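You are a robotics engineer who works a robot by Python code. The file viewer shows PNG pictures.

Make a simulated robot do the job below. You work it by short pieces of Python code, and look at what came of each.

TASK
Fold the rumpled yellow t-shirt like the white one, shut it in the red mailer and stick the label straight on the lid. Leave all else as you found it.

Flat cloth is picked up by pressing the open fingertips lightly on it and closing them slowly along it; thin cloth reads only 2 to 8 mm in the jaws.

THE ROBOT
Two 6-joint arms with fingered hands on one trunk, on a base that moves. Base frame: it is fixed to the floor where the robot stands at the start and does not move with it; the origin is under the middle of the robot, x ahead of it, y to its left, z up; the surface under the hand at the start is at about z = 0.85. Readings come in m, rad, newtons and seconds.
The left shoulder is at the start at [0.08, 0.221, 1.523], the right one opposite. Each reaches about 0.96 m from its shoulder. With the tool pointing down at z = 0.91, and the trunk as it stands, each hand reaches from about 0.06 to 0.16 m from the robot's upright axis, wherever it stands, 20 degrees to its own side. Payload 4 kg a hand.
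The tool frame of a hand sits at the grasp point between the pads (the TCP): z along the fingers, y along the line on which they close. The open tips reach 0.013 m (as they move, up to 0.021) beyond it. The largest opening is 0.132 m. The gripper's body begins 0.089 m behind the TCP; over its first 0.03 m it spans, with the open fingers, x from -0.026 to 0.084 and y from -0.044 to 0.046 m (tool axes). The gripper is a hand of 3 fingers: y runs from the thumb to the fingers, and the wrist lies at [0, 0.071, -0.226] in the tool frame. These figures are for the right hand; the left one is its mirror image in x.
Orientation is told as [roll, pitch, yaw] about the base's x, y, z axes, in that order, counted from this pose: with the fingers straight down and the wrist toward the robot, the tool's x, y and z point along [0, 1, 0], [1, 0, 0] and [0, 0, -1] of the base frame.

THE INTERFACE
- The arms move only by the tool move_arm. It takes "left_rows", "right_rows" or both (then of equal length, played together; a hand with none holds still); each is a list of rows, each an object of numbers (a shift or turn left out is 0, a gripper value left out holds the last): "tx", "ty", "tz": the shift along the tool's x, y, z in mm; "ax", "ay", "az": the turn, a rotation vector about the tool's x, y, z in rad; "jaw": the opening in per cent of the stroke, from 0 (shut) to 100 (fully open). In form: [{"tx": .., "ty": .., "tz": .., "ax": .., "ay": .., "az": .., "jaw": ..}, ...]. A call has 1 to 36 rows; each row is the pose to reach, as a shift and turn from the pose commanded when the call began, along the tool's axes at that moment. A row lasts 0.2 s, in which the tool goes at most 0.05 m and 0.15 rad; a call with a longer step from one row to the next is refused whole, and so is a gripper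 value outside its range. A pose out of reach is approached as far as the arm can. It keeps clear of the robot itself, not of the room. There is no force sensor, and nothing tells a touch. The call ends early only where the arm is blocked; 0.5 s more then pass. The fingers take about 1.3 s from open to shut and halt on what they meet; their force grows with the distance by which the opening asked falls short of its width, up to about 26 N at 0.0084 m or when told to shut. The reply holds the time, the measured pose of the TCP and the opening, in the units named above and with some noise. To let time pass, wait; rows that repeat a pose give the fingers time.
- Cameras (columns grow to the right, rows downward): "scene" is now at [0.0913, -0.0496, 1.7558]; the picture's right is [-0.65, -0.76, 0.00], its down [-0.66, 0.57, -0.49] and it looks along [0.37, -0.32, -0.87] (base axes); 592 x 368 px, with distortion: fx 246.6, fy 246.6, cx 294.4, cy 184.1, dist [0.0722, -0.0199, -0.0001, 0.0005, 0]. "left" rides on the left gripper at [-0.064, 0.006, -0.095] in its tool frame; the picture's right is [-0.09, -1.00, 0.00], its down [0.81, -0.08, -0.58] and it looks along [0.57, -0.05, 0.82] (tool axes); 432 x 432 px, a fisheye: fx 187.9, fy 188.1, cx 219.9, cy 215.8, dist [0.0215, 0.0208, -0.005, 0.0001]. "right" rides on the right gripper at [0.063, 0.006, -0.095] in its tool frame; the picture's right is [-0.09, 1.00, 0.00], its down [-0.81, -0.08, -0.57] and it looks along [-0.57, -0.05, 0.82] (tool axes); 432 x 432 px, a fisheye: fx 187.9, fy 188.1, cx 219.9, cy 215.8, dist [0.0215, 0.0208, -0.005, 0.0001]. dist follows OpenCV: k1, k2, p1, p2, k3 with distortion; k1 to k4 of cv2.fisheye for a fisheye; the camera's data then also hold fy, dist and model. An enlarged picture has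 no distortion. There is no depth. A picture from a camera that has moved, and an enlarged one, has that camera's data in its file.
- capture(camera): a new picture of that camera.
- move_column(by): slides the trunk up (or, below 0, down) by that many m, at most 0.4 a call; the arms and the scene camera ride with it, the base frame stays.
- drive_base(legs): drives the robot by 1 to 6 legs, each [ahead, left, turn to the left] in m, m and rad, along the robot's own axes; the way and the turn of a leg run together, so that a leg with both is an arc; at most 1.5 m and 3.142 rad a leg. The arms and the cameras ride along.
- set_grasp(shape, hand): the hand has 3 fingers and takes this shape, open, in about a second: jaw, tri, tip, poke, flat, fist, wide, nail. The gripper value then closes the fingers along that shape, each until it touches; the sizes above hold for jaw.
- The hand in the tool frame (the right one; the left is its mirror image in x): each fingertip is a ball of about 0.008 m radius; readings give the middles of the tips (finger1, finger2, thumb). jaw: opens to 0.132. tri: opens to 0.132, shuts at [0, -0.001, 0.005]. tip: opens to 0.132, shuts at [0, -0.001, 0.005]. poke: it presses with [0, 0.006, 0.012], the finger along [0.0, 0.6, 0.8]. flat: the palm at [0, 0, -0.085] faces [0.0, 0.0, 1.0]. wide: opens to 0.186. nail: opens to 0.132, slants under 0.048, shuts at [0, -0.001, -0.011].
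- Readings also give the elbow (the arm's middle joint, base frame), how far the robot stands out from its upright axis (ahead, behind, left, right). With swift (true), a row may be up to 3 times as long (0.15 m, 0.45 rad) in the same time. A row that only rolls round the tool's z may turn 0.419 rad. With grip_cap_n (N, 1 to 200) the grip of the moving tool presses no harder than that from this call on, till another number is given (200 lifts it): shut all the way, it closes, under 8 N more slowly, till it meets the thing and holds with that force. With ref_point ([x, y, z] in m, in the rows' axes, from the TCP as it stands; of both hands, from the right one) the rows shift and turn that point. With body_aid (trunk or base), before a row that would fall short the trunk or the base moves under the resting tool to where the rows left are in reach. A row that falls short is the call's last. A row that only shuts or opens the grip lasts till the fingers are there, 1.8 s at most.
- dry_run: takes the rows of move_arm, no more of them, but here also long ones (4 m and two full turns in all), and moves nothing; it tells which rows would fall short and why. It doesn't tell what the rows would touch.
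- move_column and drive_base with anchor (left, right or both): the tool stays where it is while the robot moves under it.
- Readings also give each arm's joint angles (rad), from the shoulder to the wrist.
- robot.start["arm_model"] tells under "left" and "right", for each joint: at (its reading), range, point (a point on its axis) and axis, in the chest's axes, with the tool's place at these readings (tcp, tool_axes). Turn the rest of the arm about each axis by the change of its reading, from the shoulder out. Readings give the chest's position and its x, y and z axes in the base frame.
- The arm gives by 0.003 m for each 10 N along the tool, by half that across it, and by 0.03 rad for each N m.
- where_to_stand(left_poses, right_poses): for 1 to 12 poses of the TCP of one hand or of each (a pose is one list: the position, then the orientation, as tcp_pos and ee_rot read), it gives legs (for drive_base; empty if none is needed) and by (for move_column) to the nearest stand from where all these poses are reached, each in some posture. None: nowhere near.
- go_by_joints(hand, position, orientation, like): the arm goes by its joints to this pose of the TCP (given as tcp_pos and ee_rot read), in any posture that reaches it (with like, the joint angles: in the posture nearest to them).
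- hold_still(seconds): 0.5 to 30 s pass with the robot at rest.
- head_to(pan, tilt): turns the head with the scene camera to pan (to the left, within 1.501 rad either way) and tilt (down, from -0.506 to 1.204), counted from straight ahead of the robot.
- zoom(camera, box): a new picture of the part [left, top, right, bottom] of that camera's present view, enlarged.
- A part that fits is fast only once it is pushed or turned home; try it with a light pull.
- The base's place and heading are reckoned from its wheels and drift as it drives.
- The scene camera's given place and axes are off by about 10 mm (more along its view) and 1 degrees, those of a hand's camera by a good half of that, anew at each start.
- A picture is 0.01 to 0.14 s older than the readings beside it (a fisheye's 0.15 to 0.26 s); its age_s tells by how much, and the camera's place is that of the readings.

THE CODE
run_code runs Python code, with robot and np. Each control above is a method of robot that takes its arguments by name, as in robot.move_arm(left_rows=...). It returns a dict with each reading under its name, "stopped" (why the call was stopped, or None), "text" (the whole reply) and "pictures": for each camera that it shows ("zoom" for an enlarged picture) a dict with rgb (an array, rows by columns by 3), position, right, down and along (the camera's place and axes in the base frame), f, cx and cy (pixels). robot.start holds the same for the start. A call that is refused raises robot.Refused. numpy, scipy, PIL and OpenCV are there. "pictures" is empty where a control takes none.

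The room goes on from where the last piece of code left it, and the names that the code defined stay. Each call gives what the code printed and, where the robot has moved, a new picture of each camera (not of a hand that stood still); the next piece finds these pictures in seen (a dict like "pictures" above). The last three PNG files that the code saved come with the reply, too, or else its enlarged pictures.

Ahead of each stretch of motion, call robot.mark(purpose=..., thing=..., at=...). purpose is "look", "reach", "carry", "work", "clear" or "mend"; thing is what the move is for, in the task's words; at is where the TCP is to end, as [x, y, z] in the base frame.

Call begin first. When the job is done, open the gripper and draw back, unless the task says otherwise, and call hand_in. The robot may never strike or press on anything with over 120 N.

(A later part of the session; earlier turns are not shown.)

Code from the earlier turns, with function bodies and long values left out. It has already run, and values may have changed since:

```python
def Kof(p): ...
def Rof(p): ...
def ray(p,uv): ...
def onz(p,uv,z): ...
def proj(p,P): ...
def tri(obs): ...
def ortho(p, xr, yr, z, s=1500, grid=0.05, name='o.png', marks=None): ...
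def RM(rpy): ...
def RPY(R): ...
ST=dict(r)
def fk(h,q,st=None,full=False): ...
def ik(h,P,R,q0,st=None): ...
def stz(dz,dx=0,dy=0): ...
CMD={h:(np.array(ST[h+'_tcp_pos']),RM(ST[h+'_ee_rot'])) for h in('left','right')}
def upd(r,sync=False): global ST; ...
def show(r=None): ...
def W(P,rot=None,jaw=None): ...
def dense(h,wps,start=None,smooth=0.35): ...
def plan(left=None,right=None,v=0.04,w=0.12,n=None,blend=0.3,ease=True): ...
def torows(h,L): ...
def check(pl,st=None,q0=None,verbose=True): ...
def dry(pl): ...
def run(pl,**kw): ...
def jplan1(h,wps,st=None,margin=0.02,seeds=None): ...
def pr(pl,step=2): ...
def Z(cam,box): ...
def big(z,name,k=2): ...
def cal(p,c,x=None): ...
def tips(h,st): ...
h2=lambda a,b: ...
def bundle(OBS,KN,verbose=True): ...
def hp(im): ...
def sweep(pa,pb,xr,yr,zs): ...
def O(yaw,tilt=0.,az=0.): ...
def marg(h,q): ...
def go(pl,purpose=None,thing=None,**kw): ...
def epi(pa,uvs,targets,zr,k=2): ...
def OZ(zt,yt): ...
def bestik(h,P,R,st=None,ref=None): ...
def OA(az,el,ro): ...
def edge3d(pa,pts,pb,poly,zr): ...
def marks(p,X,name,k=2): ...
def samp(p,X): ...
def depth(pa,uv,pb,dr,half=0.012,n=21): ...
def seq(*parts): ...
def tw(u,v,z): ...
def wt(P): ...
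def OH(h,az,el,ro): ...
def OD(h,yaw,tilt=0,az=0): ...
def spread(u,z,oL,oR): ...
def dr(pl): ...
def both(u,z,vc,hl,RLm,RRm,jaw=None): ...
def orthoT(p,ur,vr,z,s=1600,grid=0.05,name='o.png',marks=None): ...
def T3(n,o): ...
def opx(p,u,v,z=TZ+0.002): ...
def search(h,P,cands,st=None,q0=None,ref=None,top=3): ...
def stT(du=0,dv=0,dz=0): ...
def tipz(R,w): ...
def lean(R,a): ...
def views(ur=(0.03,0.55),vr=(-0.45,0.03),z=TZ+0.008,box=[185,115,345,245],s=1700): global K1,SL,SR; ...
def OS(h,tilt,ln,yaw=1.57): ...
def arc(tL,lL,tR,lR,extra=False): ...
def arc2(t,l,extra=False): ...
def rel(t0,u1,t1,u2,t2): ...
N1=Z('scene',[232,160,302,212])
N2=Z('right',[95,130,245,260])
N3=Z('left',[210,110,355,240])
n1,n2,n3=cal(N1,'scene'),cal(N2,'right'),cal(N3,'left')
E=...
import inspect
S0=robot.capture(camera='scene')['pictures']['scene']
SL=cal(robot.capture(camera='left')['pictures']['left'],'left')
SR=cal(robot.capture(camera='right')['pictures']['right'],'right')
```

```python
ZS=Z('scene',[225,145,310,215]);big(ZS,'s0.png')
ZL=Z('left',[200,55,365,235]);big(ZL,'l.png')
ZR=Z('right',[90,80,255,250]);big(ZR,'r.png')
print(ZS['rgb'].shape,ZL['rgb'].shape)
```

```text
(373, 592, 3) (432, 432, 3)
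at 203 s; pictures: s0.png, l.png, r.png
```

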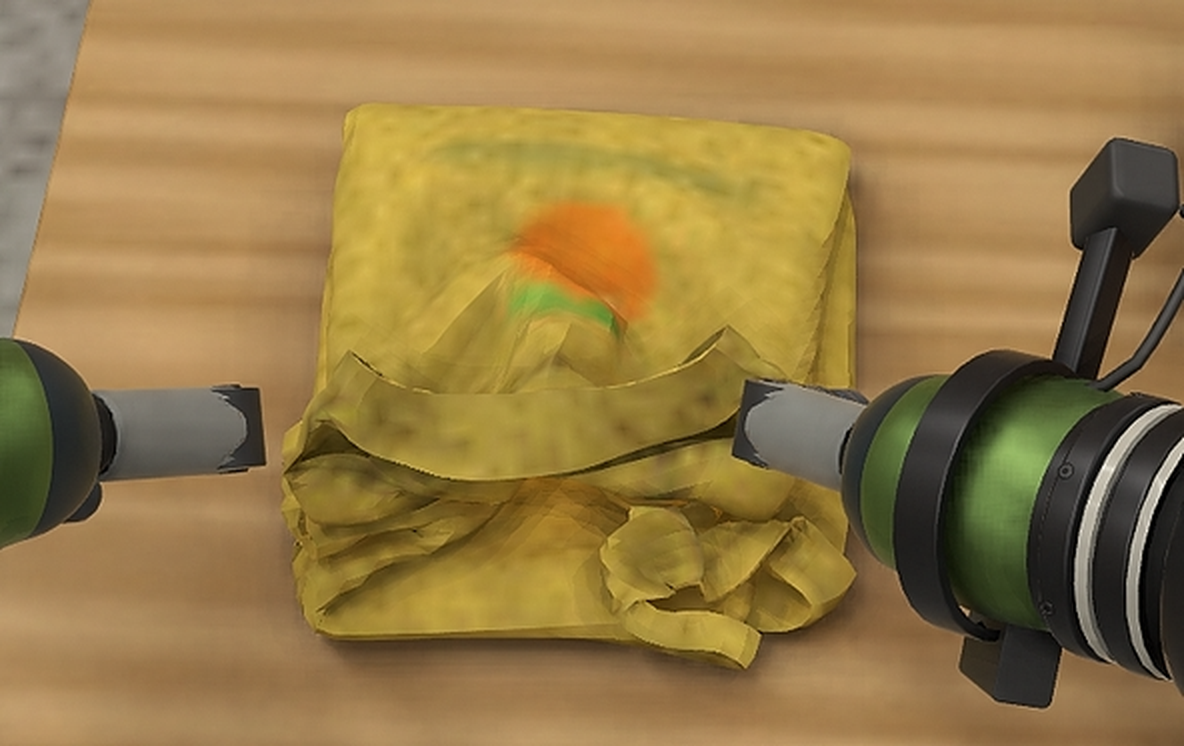

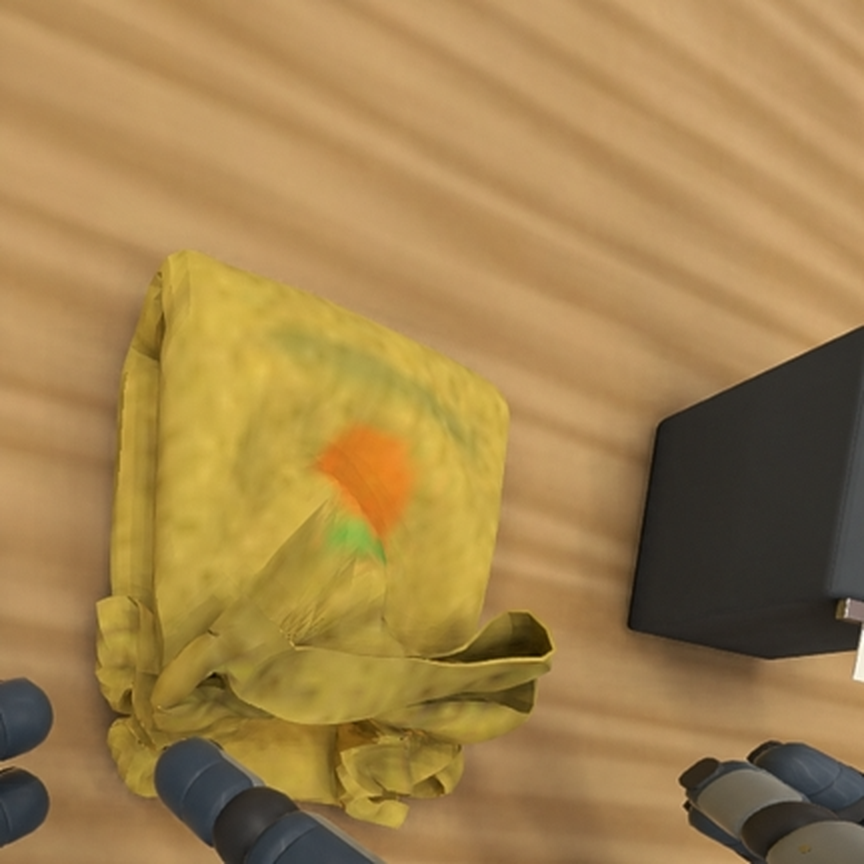

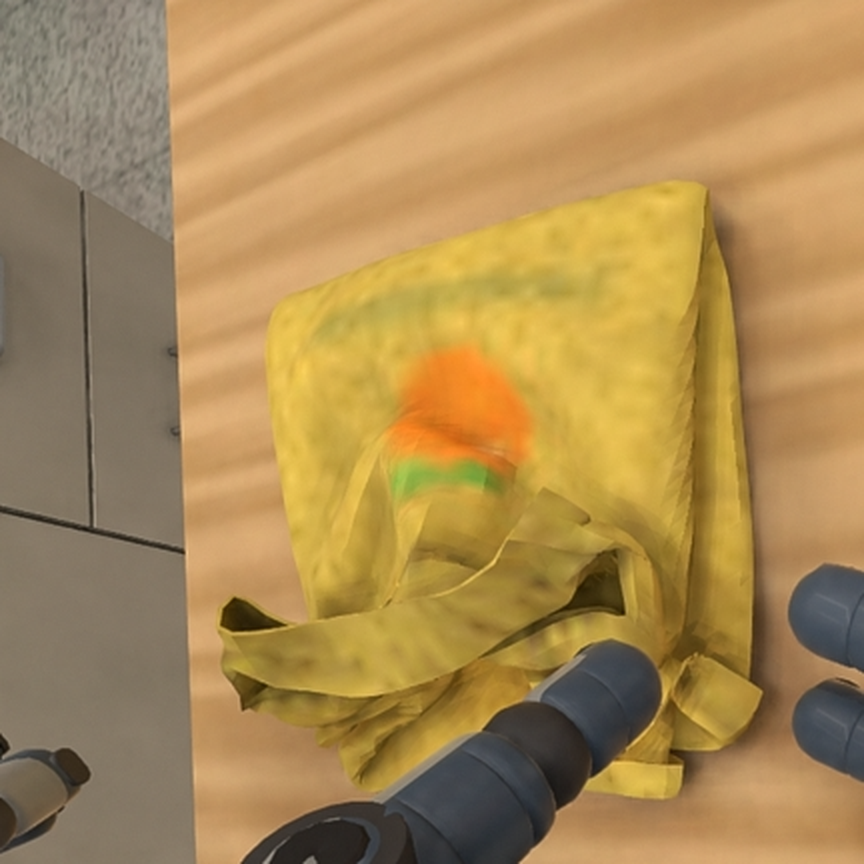

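```python
RL0,RR0=OS('left',0.3,0.25),OS('right',0.3,0.25)
RL1,RR1=OS('left',0.55,0.25),OS('right',0.55,0.25)
RL2,RR2=OS('left',0.8,0.25),OS('right',0.8,0.25)
pl=seq(dict(left=[W(tw(0.140,-0.128,0.900),RL0,28),W(tw(0.136,-0.130,0.864),RL0,28)],right=[W(tw(0.151,-0.251,0.900),RR0,28),W(tw(0.147,-0.249,0.862),RR0,28)],v=[0.03,0.015]))
pl2=seq(dict(left=[W(tw(0.140,-0.128,0.900),RL0,28),W(tw(0.136,-0.130,0.864),RL0,28)],right=[W(tw(0.151,-0.251,0.900),RR0,28),W(tw(0.147,-0.249,0.862),RR0,28)],v=[0.03,0.015]),
 dict(left=[W(tw(0.108,-0.130,0.878),RL1),W(tw(0.078,-0.130,0.858),RL2),W(tw(0.070,-0.130,0.834),RL2)],right=[W(tw(0.112,-0.252,0.880),RR1),W(tw(0.080,-0.254,0.860),RR2),W(tw(0.072,-0.254,0.836),RR2)],v=0.012))
check(pl2);print(dr(pl2))
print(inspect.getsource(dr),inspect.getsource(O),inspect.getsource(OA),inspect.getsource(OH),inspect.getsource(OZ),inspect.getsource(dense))
```

```text
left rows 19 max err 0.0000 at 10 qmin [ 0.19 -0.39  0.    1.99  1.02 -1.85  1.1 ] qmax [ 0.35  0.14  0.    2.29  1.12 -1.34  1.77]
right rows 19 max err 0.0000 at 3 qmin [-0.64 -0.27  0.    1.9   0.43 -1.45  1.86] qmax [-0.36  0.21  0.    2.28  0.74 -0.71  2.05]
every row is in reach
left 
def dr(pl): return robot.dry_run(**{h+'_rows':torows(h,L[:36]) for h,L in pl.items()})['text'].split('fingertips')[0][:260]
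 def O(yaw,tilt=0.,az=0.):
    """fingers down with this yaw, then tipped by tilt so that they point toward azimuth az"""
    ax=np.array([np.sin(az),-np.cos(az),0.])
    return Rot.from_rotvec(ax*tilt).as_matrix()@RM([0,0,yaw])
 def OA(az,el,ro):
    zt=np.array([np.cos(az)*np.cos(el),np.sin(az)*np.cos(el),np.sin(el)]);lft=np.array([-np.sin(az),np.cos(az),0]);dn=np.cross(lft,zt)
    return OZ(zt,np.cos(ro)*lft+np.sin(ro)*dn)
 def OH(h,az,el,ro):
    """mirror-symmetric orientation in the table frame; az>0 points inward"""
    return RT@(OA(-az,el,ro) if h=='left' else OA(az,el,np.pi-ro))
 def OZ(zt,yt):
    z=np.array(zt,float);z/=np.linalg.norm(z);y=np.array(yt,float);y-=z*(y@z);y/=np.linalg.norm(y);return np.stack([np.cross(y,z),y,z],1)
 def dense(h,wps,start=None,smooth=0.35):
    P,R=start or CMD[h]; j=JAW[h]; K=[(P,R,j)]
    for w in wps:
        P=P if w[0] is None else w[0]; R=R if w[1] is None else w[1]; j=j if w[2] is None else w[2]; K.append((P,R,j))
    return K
at 203 s; pictures: scene
```

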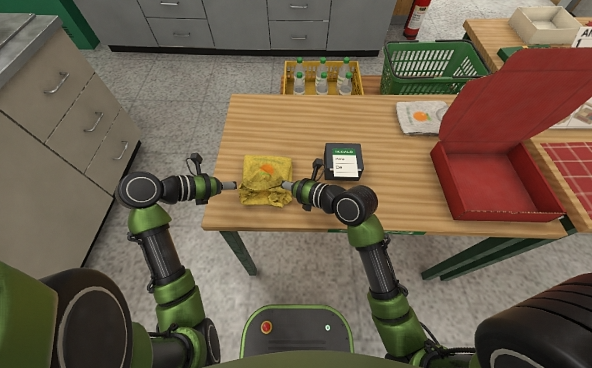

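```python
r=go(pl,'reach','neck end of the yellow t-shirt')
ZL=Z('left',[140,110,320,290]);big(ZL,'l.png')
ZR=Z('right',[120,110,300,290]);big(ZR,'r.png')
ZS=Z('scene',[225,145,310,215]);big(ZS,'s0.png')
```

```text
left rows 8 max err 0.0000 at 2 qmin [ 0.19 -0.08  0.    1.99  1.02 -1.85  1.56] qmax [ 0.35  0.14  0.    2.29  1.06 -1.8   1.77]
right rows 8 max err 0.0000 at 3 qmin [-0.37 -0.14  0.    1.9   0.68 -1.45  1.87] qmax [-0.36  0.21  0.    2.28  0.74 -1.19  2.05]
t 204.9 stopped None base [-0.0697, 0.3531, -0.069] chest z 1.2839
  left [0.4701, 0.4879, 0.8669] [-0.3, 0.252, 1.487] w 0.0354 q [0.197, 0.101, 0.0, 2.011, 1.033, -1.81, 1.712]
  right [0.4701, 0.3701, 0.8622] [0.303, 0.248, -1.648] w 0.0365 q [-0.384, 0.164, 0.0, 1.918, 0.73, -1.384, 2.014]
at 205 s; pictures: scene, right, left, l.png, r.png, s0.png
```

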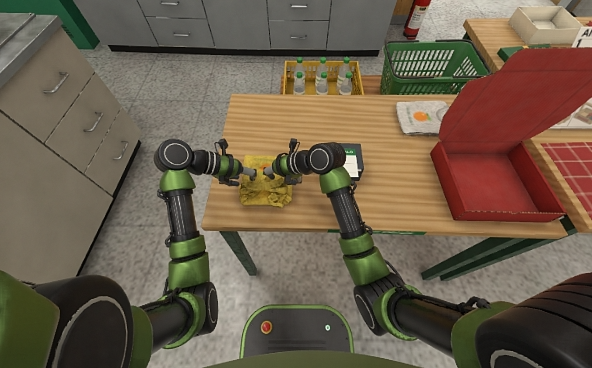

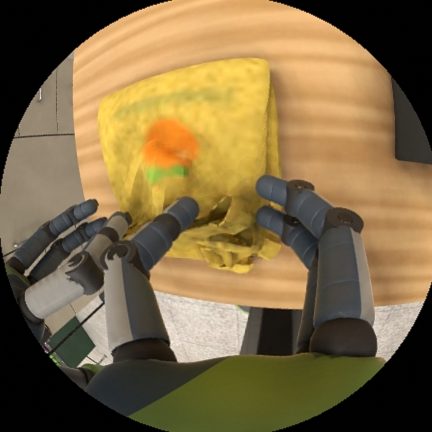

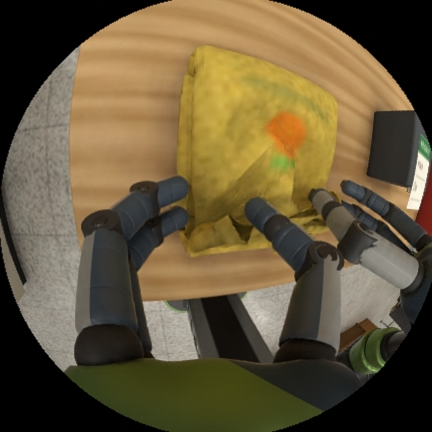

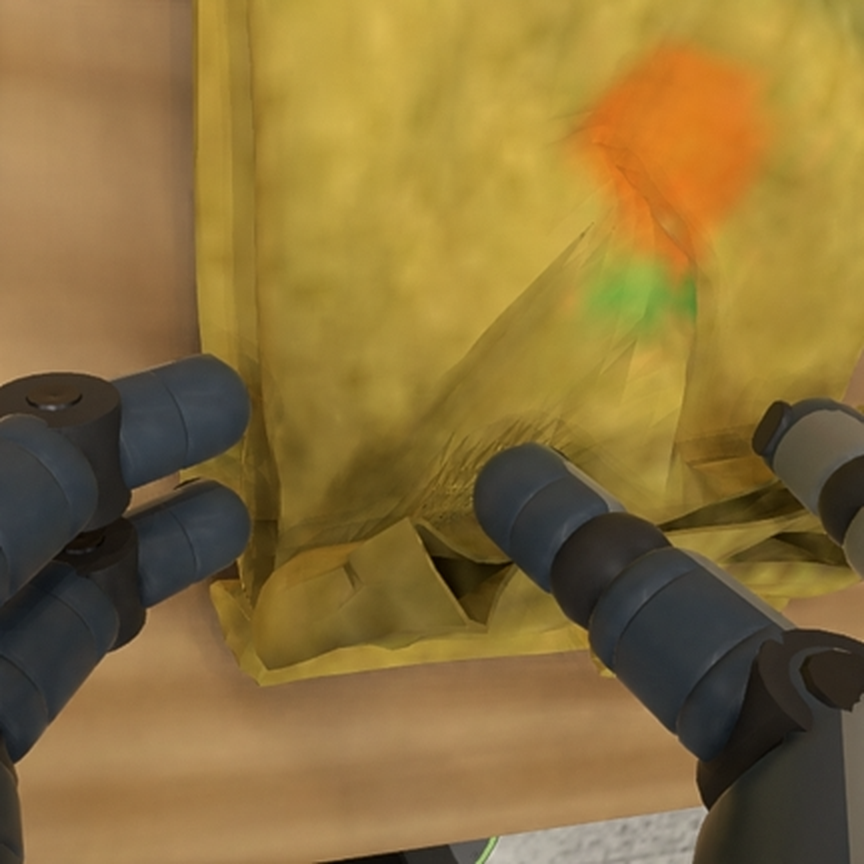

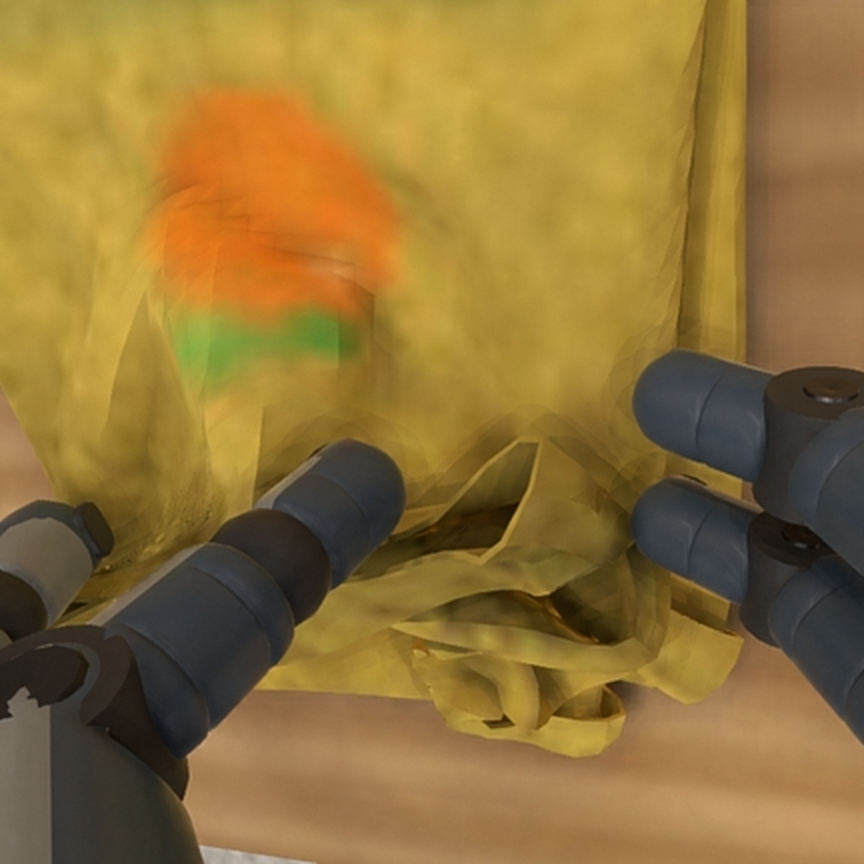

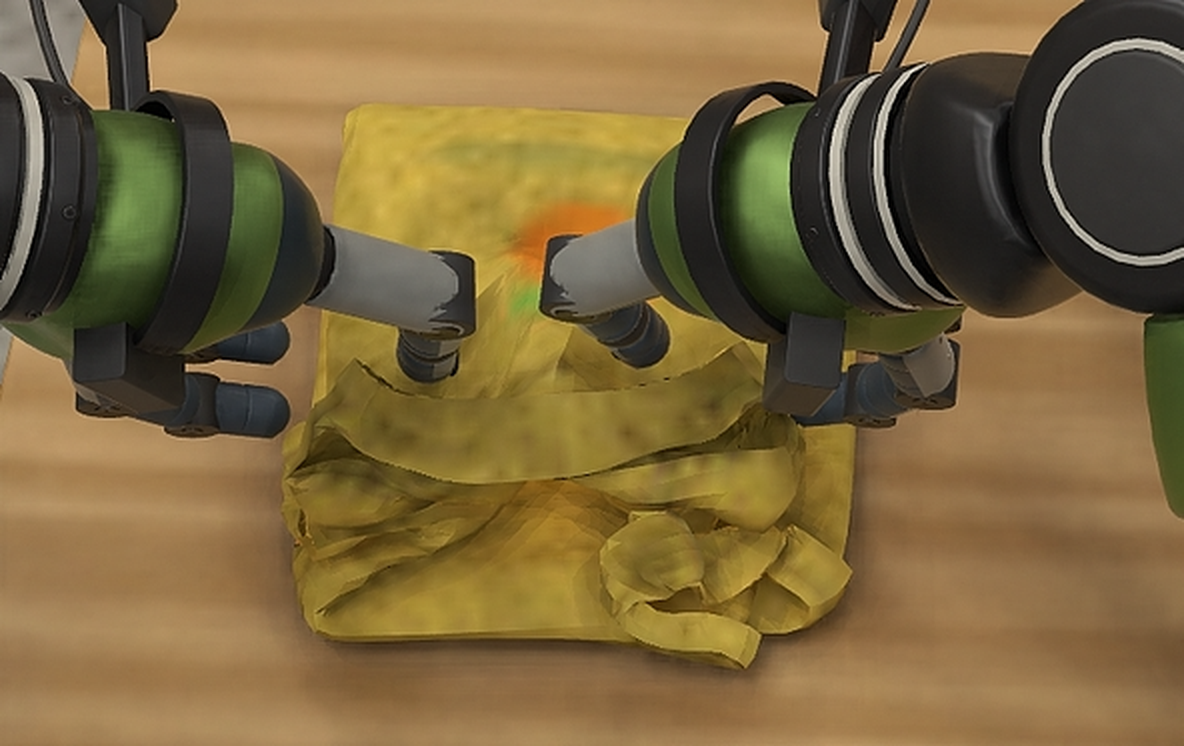

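```python
zs,zl,zr=cal(ZS,'scene'),cal(ZL,'left'),cal(ZR,'right')
T3('Lneck',[(zs,h2(358,362)),(zl,h2(410,520))]);T3('Rneck',[(zs,h2(737,348)),(zr,h2(535,440))])
for k in ST:
    if 'tip' in k: print(k,ST[k] if not isinstance(ST[k],(list,tuple)) else wt(np.array(ST[k])).round(3))
```

```text
Lneck [ 0.1349 -0.1357  0.8693] [0.0016 0.0016]
Rneck [ 0.1531 -0.2487  0.8523] [0.0001 0.0001]
left_fingertips [[-0.307 -0.63   0.005]
 [-0.284 -0.627  0.005]
 [-0.291 -0.681  0.005]]
right_fingertips [[-0.283 -0.627  0.006]
 [-0.307 -0.63   0.005]
 [-0.292 -0.683  0.004]]
at 205 s; pictures: none, as the robot has not moved
```

```python
pl=plan(left=[W(tw(0.133,-0.131,0.864),RL0,0)],right=[W(tw(0.144,-0.249,0.857),RR0,0)],n=5)
r=go(pl,'reach','neck end of the yellow t-shirt')
ZL=Z('left',[140,110,320,290]);big(ZL,'l.png')
ZR=Z('right',[120,110,300,290]);big(ZR,'r.png')
ZS=Z('scene',[225,145,310,215]);big(ZS,'s0.png')
```

```text
left rows 5 max err 0.0000 at 0 qmin [ 0.19  0.1   0.    2.    1.02 -1.8   1.71] qmax [ 0.19  0.11  0.    2.    1.02 -1.8   1.71]
right rows 5 max err 0.0000 at 2 qmin [-0.38  0.16  0.    1.9   0.74 -1.39  2.  ] qmax [-0.37  0.17  0.    1.9   0.74 -1.38  2.01]
t 207.0 stopped None base [-0.0697, 0.3531, -0.069] chest z 1.2839
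  left [0.4675, 0.4869, 0.8668] [-0.3, 0.252, 1.487] w 0.0 q [0.194, 0.093, 0.0, 2.021, 1.031, -1.808, 1.714]
  right [0.4697, 0.37, 0.8566] [0.305, 0.249, -1.648] w 0.0087 q [-0.387, 0.154, 0.0, 1.915, 0.73, -1.372, 2.007]
at 207 s; pictures: scene, right, left, l.png, r.png, s0.png
```

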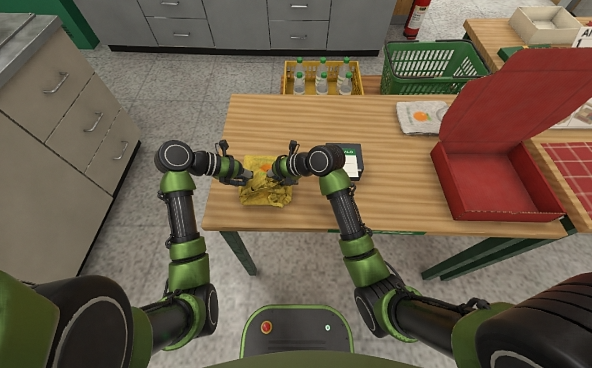

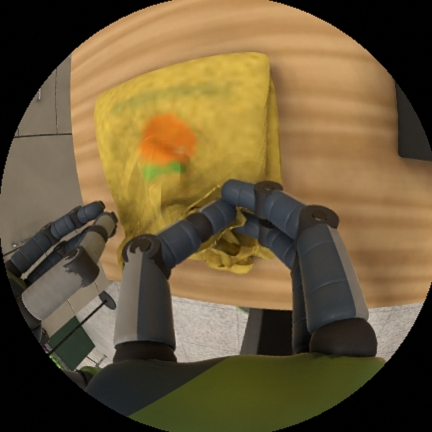

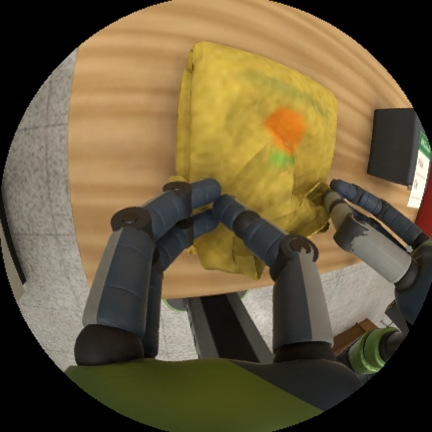

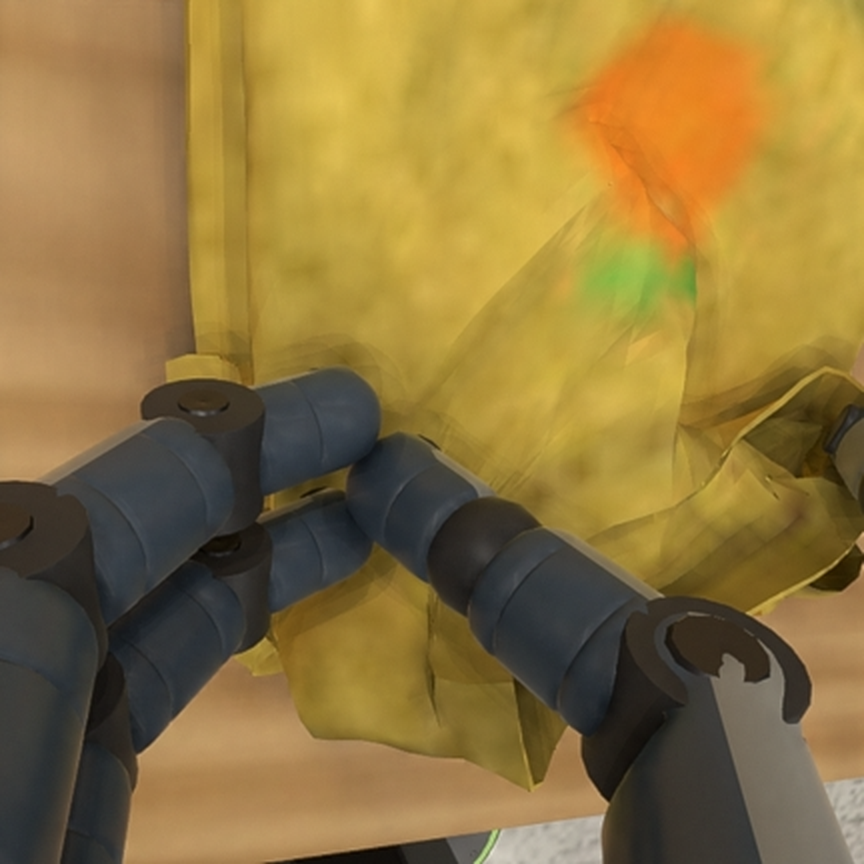

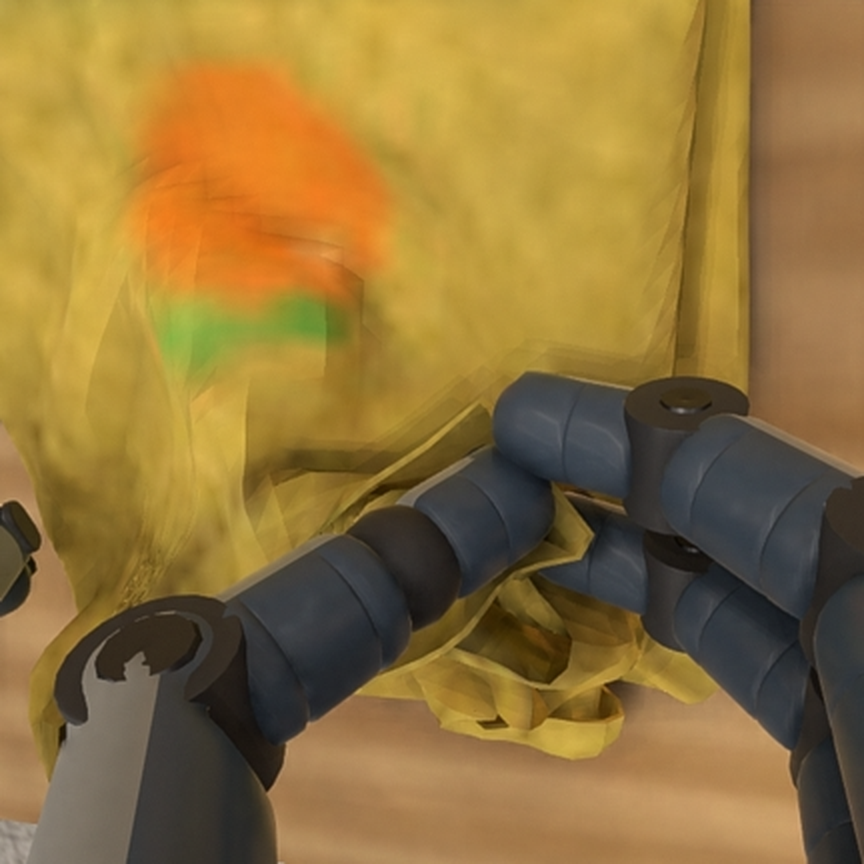

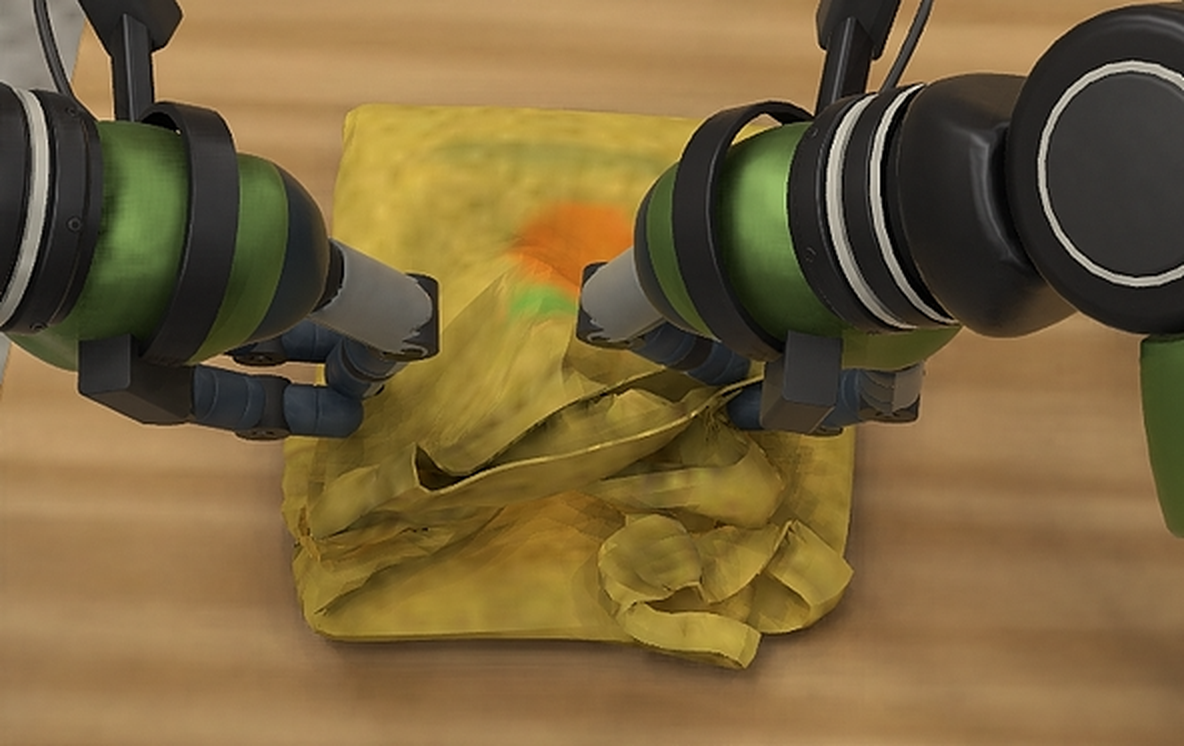

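```python
pl=plan(left=[W(tw(0.112,-0.140,0.860),RL1),W(tw(0.090,-0.142,0.848),RL2),W(tw(0.080,-0.140,0.828),RL2)],right=[W(tw(0.114,-0.252,0.872),RR1),W(tw(0.084,-0.254,0.858),RR2),W(tw(0.072,-0.256,0.832),RR2)],v=0.012)
r=go(pl,'work','neck end of the yellow t-shirt')
ZL=Z('left',[140,110,320,290]);big(ZL,'l.png')
ZR=Z('right',[120,110,300,290]);big(ZR,'r.png')
ZS=Z('scene',[225,145,310,215]);big(ZS,'s0.png')
```

```text
left rows 10 max err 0.0000 at 2 qmin [ 0.19 -0.38  0.    2.02  1.01 -1.78  1.1 ] qmax [ 0.22  0.08  0.    2.21  1.1  -1.3   1.69]
right rows 10 max err 0.0000 at 5 qmin [-0.63 -0.27  0.    1.92  0.44 -1.36  1.84] qmax [-0.38  0.15  0.    2.15  0.73 -0.7   2.  ]
t 209.6 stopped None base [-0.0697, 0.3531, -0.069] chest z 1.2843
  left [0.4138, 0.4831, 0.8303] [-0.8, 0.247, 1.488] w 0.0 q [0.229, -0.382, 0.0, 2.19, 1.107, -1.309, 1.101]
  right [0.3956, 0.3694, 0.8331] [0.803, 0.252, -1.649] w 0.0067 q [-0.653, -0.281, 0.0, 2.119, 0.415, -0.688, 1.871]
at 210 s; pictures: scene, right, left, l.png, r.png, s0.png
```

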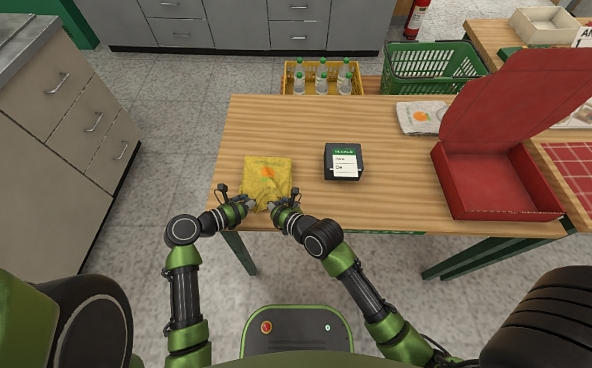

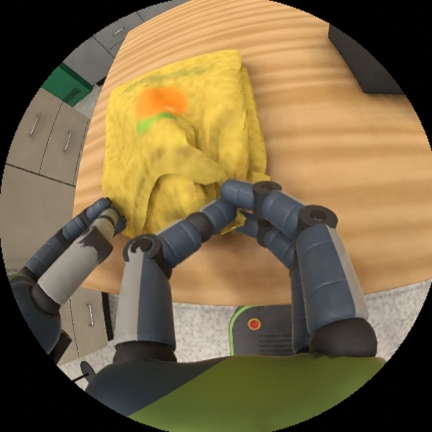

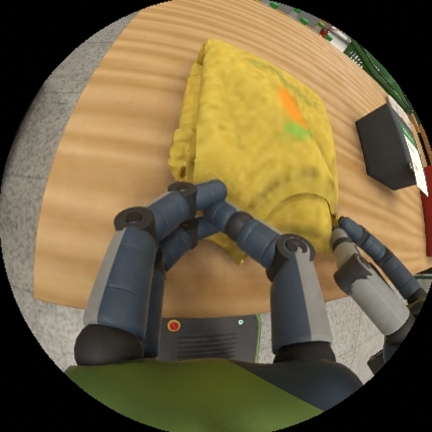

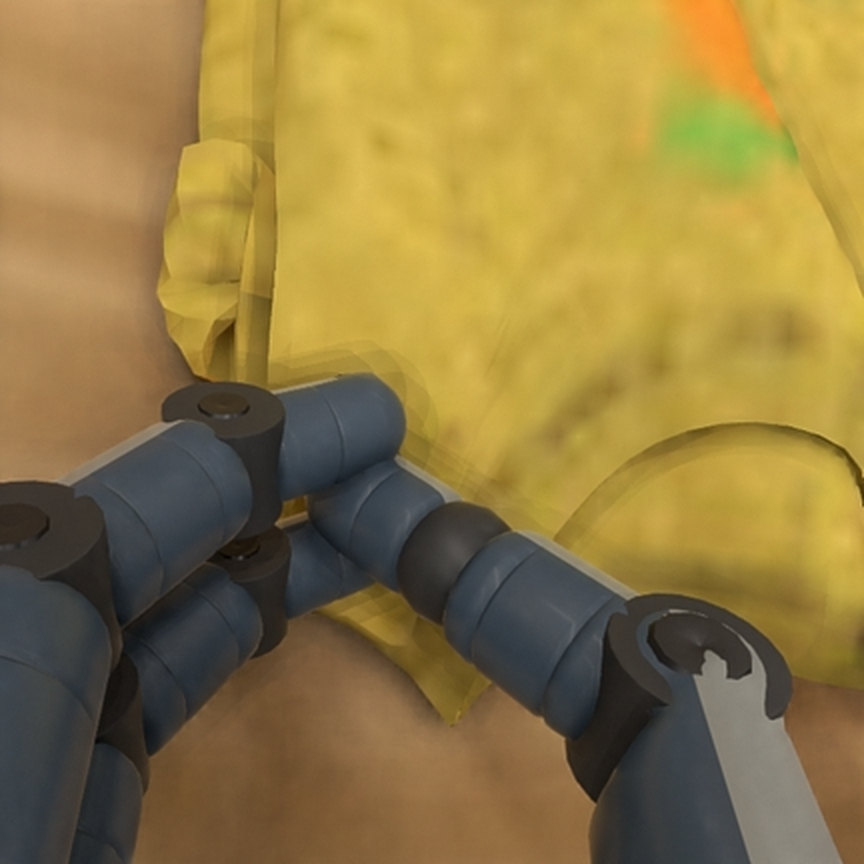

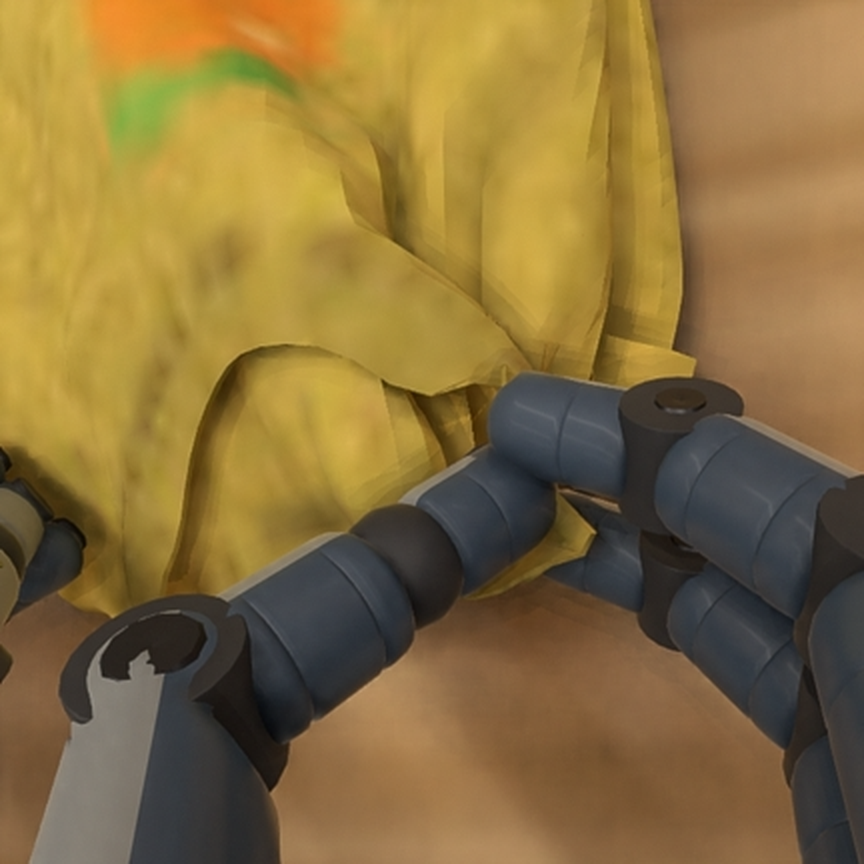

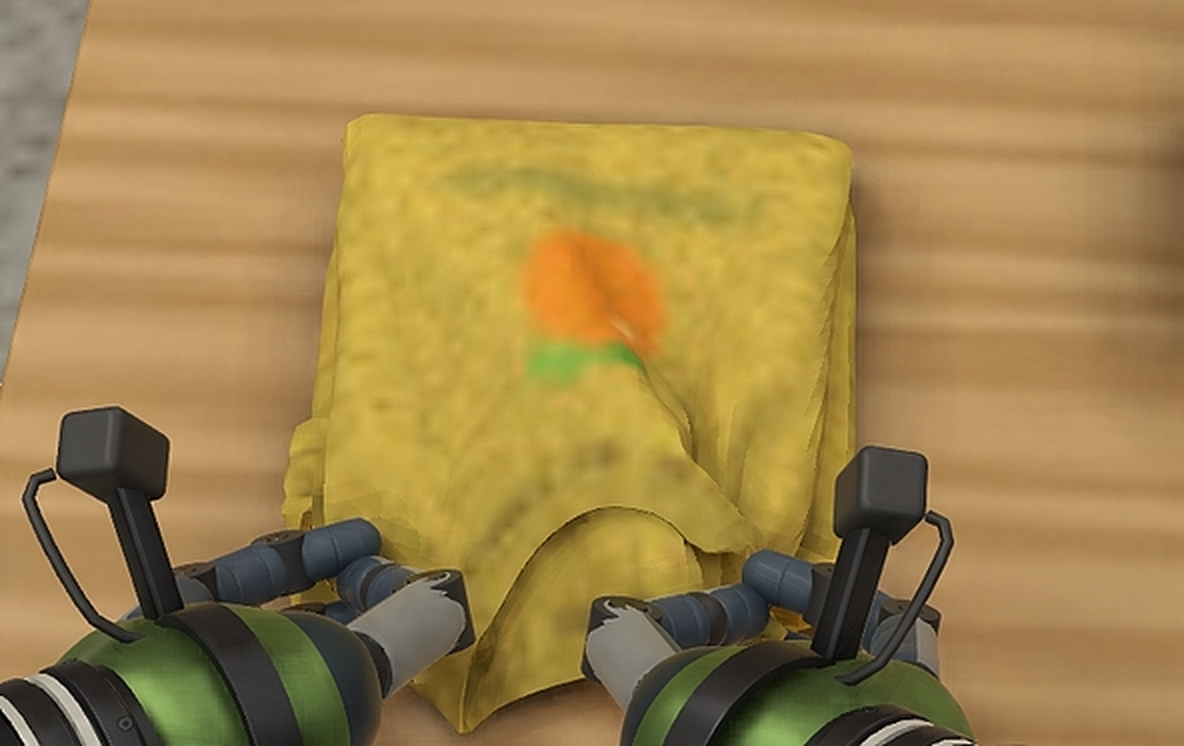

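```python
RLp,RRp=OS('left',0.35,0.12),OS('right',0.35,0.12)
pl=seq(dict(right=[W(tw(0.056,-0.254,0.826),RR2)],v=0.01),dict(right=[W(None,None,30)],n=3),
 dict(left=[W(tw(0.085,-0.132,0.865),RL2,5),W(tw(0.155,-0.128,0.880),RLp,22)],right=[W(tw(0.062,-0.262,0.868),RR2,30),W(tw(0.155,-0.262,0.880),RRp,22)],v=[0.02,0.03]))
r=go(pl,'work','neck end of the yellow t-shirt')
ZS=Z('scene',[225,145,310,225]);big(ZS,'s0.png')
```

```text
left rows 16 max err 0.0000 at 12 qmin [ 0.13 -0.38  0.    2.02  0.88 -1.8   1.1 ] qmax [ 0.23  0.15  0.    2.25  1.1  -1.3   1.71]
right rows 16 max err 0.0000 at 13 qmin [-0.68 -0.31  0.    1.93  0.4  -1.47  1.85] qmax [-0.4   0.21  0.    2.21  0.6  -0.66  2.03]
t 214.1 stopped None base [-0.0697, 0.3531, -0.069] chest z 1.284
  left [0.4888, 0.488, 0.8811] [-0.35, 0.118, 1.488] w 0.0298 q [0.129, 0.141, 0.0, 2.046, 0.887, -1.812, 1.714]
  right [0.4765, 0.3574, 0.8796] [0.351, 0.123, -1.646] w 0.0285 q [-0.414, 0.202, 0.0, 1.955, 0.592, -1.475, 2.037]
at 214 s; pictures: scene, right, left, s0.png
```

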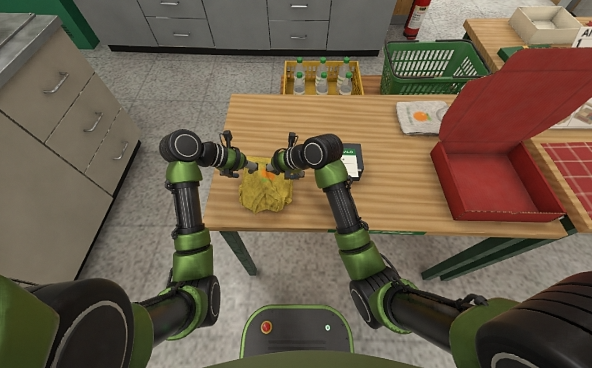

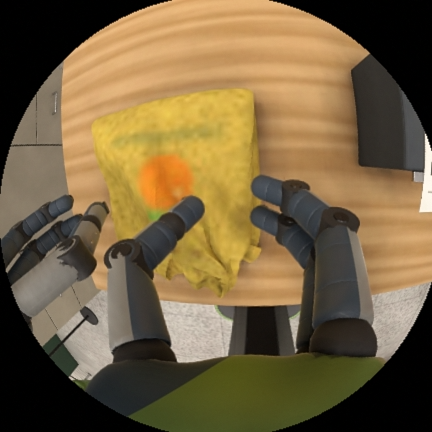

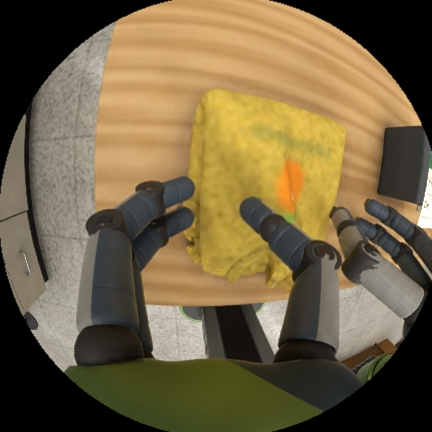

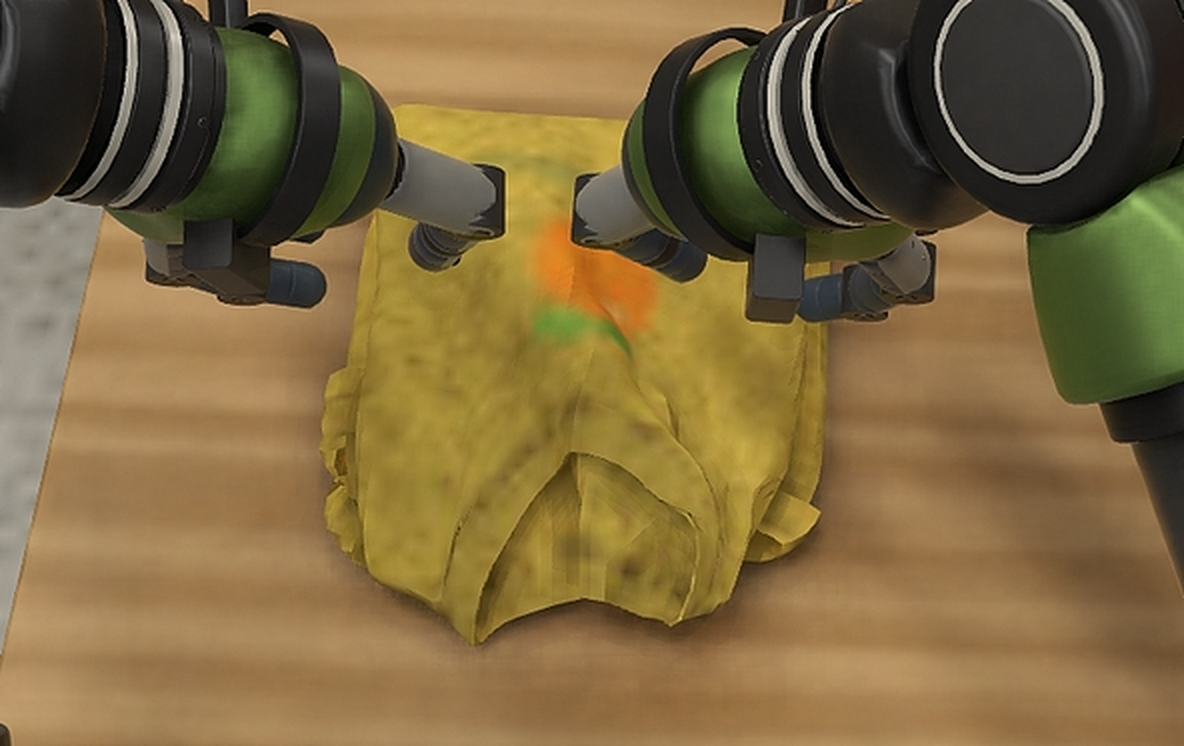

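```python
zs=cal(ZS,'scene');orthoT(zs,(0.0,0.32),(-0.36,-0.04),0.825,s=2400,name='a1.png')
ZW=Z('scene',[385,90,455,145]);big(ZW,'a2.png')
SL=cal(robot.capture(camera='left')['pictures']['left'],'left');SR=cal(robot.capture(camera='right')['pictures']['right'],'right')
ZR=Z('right',[110,150,290,330]);big(ZR,'a3.png')
```

```text
at 214 s; pictures: a1.png, a2.png, a3.png
```

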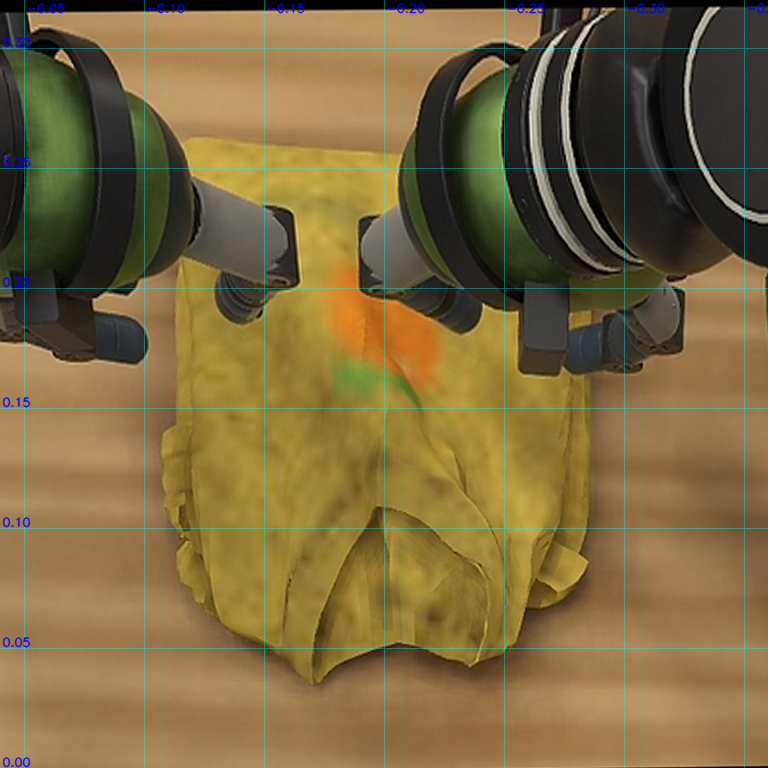

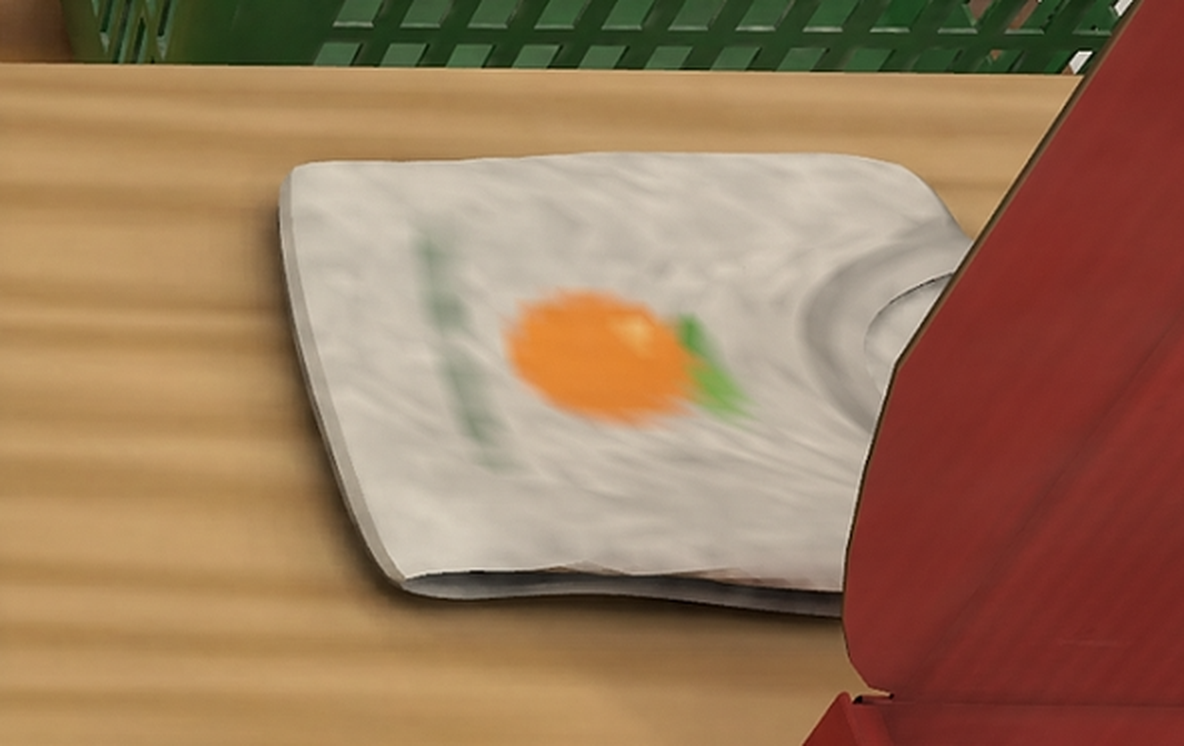

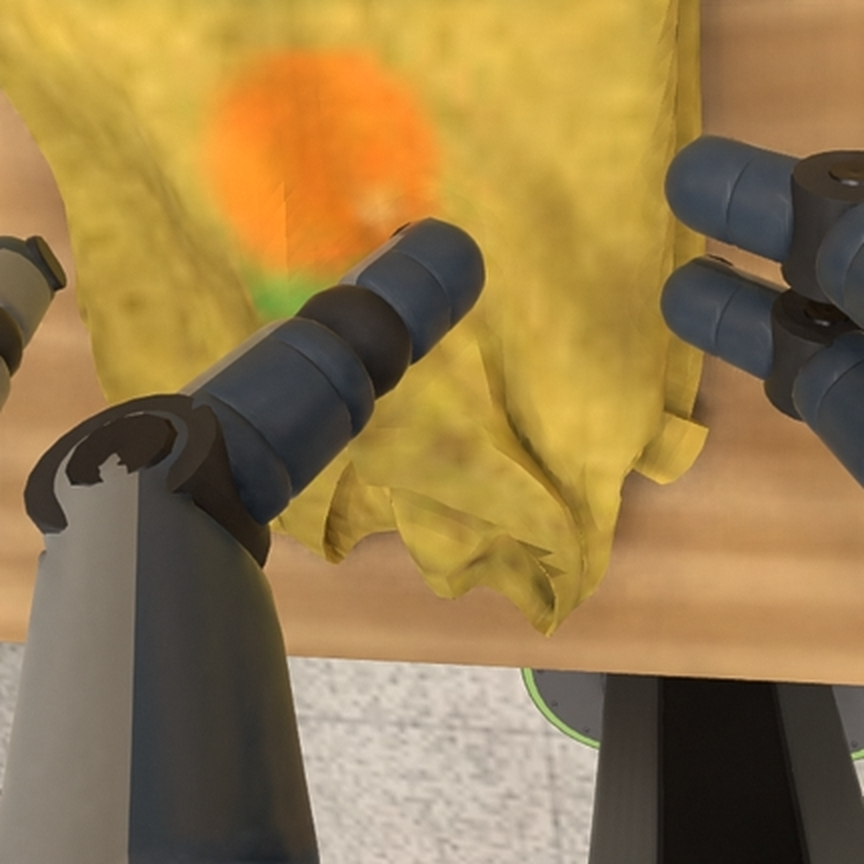

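```python
T3('apex',[(zs,h2(572,453)),(cal(ZR,'right'),h2(350,462))])
RRs=OS('right',0.5,0.2)
zL=0.815-tipz(RLp,0.02).min();zR=0.819-tipz(RRs,0.0).min();print(zL,zR,tipz(RLp,0.02),tipz(RRs,0))
pl=seq(dict(left=[W(tw(0.142,-0.143,0.862),RLp,15),W(tw(0.138,-0.143,zL),RLp,15)],right=[W(tw(0.085,-0.236,0.875),RRs,0),W(tw(0.076,-0.238,zR),RRs,0)],v=[0.025,0.014]),
  dict(right=[W(tw(0.076,-0.264,zR),RRs,0)],v=0.008),
  dict(right=[W(tw(0.085,-0.266,0.862),RRs,3),W(tw(0.138,-0.254,0.868),RRp,15)],v=0.022))
r=go(pl,'work','shoulder of the yellow t-shirt')
ZS=Z('scene',[225,145,310,225]);big(ZS,'s0.png');print(wt(ST['left_tcp_pos']),wt(CMD['left'][0]))
```

```text
apex [ 0.1003 -0.1982  0.8406] [0.0018 0.0018]
0.8338993515641842 0.8385271315238728 [-0.0189 -0.0107 -0.0095] [-0.0082 -0.0195 -0.0097]
left rows 20 max err 0.0000 at 7 qmin [ 0.09  0.05  0.    2.    0.85 -1.8   1.63] qmax [ 0.12  0.14  0.    2.04  0.88 -1.7   1.71]
right rows 20 max err 0.0000 at 2 qmin [-0.57 -0.12  0.    1.96  0.5  -1.46  1.95] qmax [-0.41  0.19  0.    2.15  0.59 -1.12  2.05]
t 218.6 stopped None base [-0.0697, 0.3531, -0.069] chest z 1.284
  left [0.4715, 0.4748, 0.836] [-0.352, 0.119, 1.488] w 0.0201 q [0.096, 0.042, 0.0, 2.019, 0.855, -1.709, 1.634]
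  right [0.4625, 0.3668, 0.867] [0.353, 0.123, -1.648] w 0.0214 q [-0.449, 0.161, 0.0, 1.969, 0.569, -1.433, 2.049]
[ 0.1384 -0.1436  0.836 ] [ 0.138  -0.143   0.8339]
at 219 s; pictures: scene, right, left, s0.png
```

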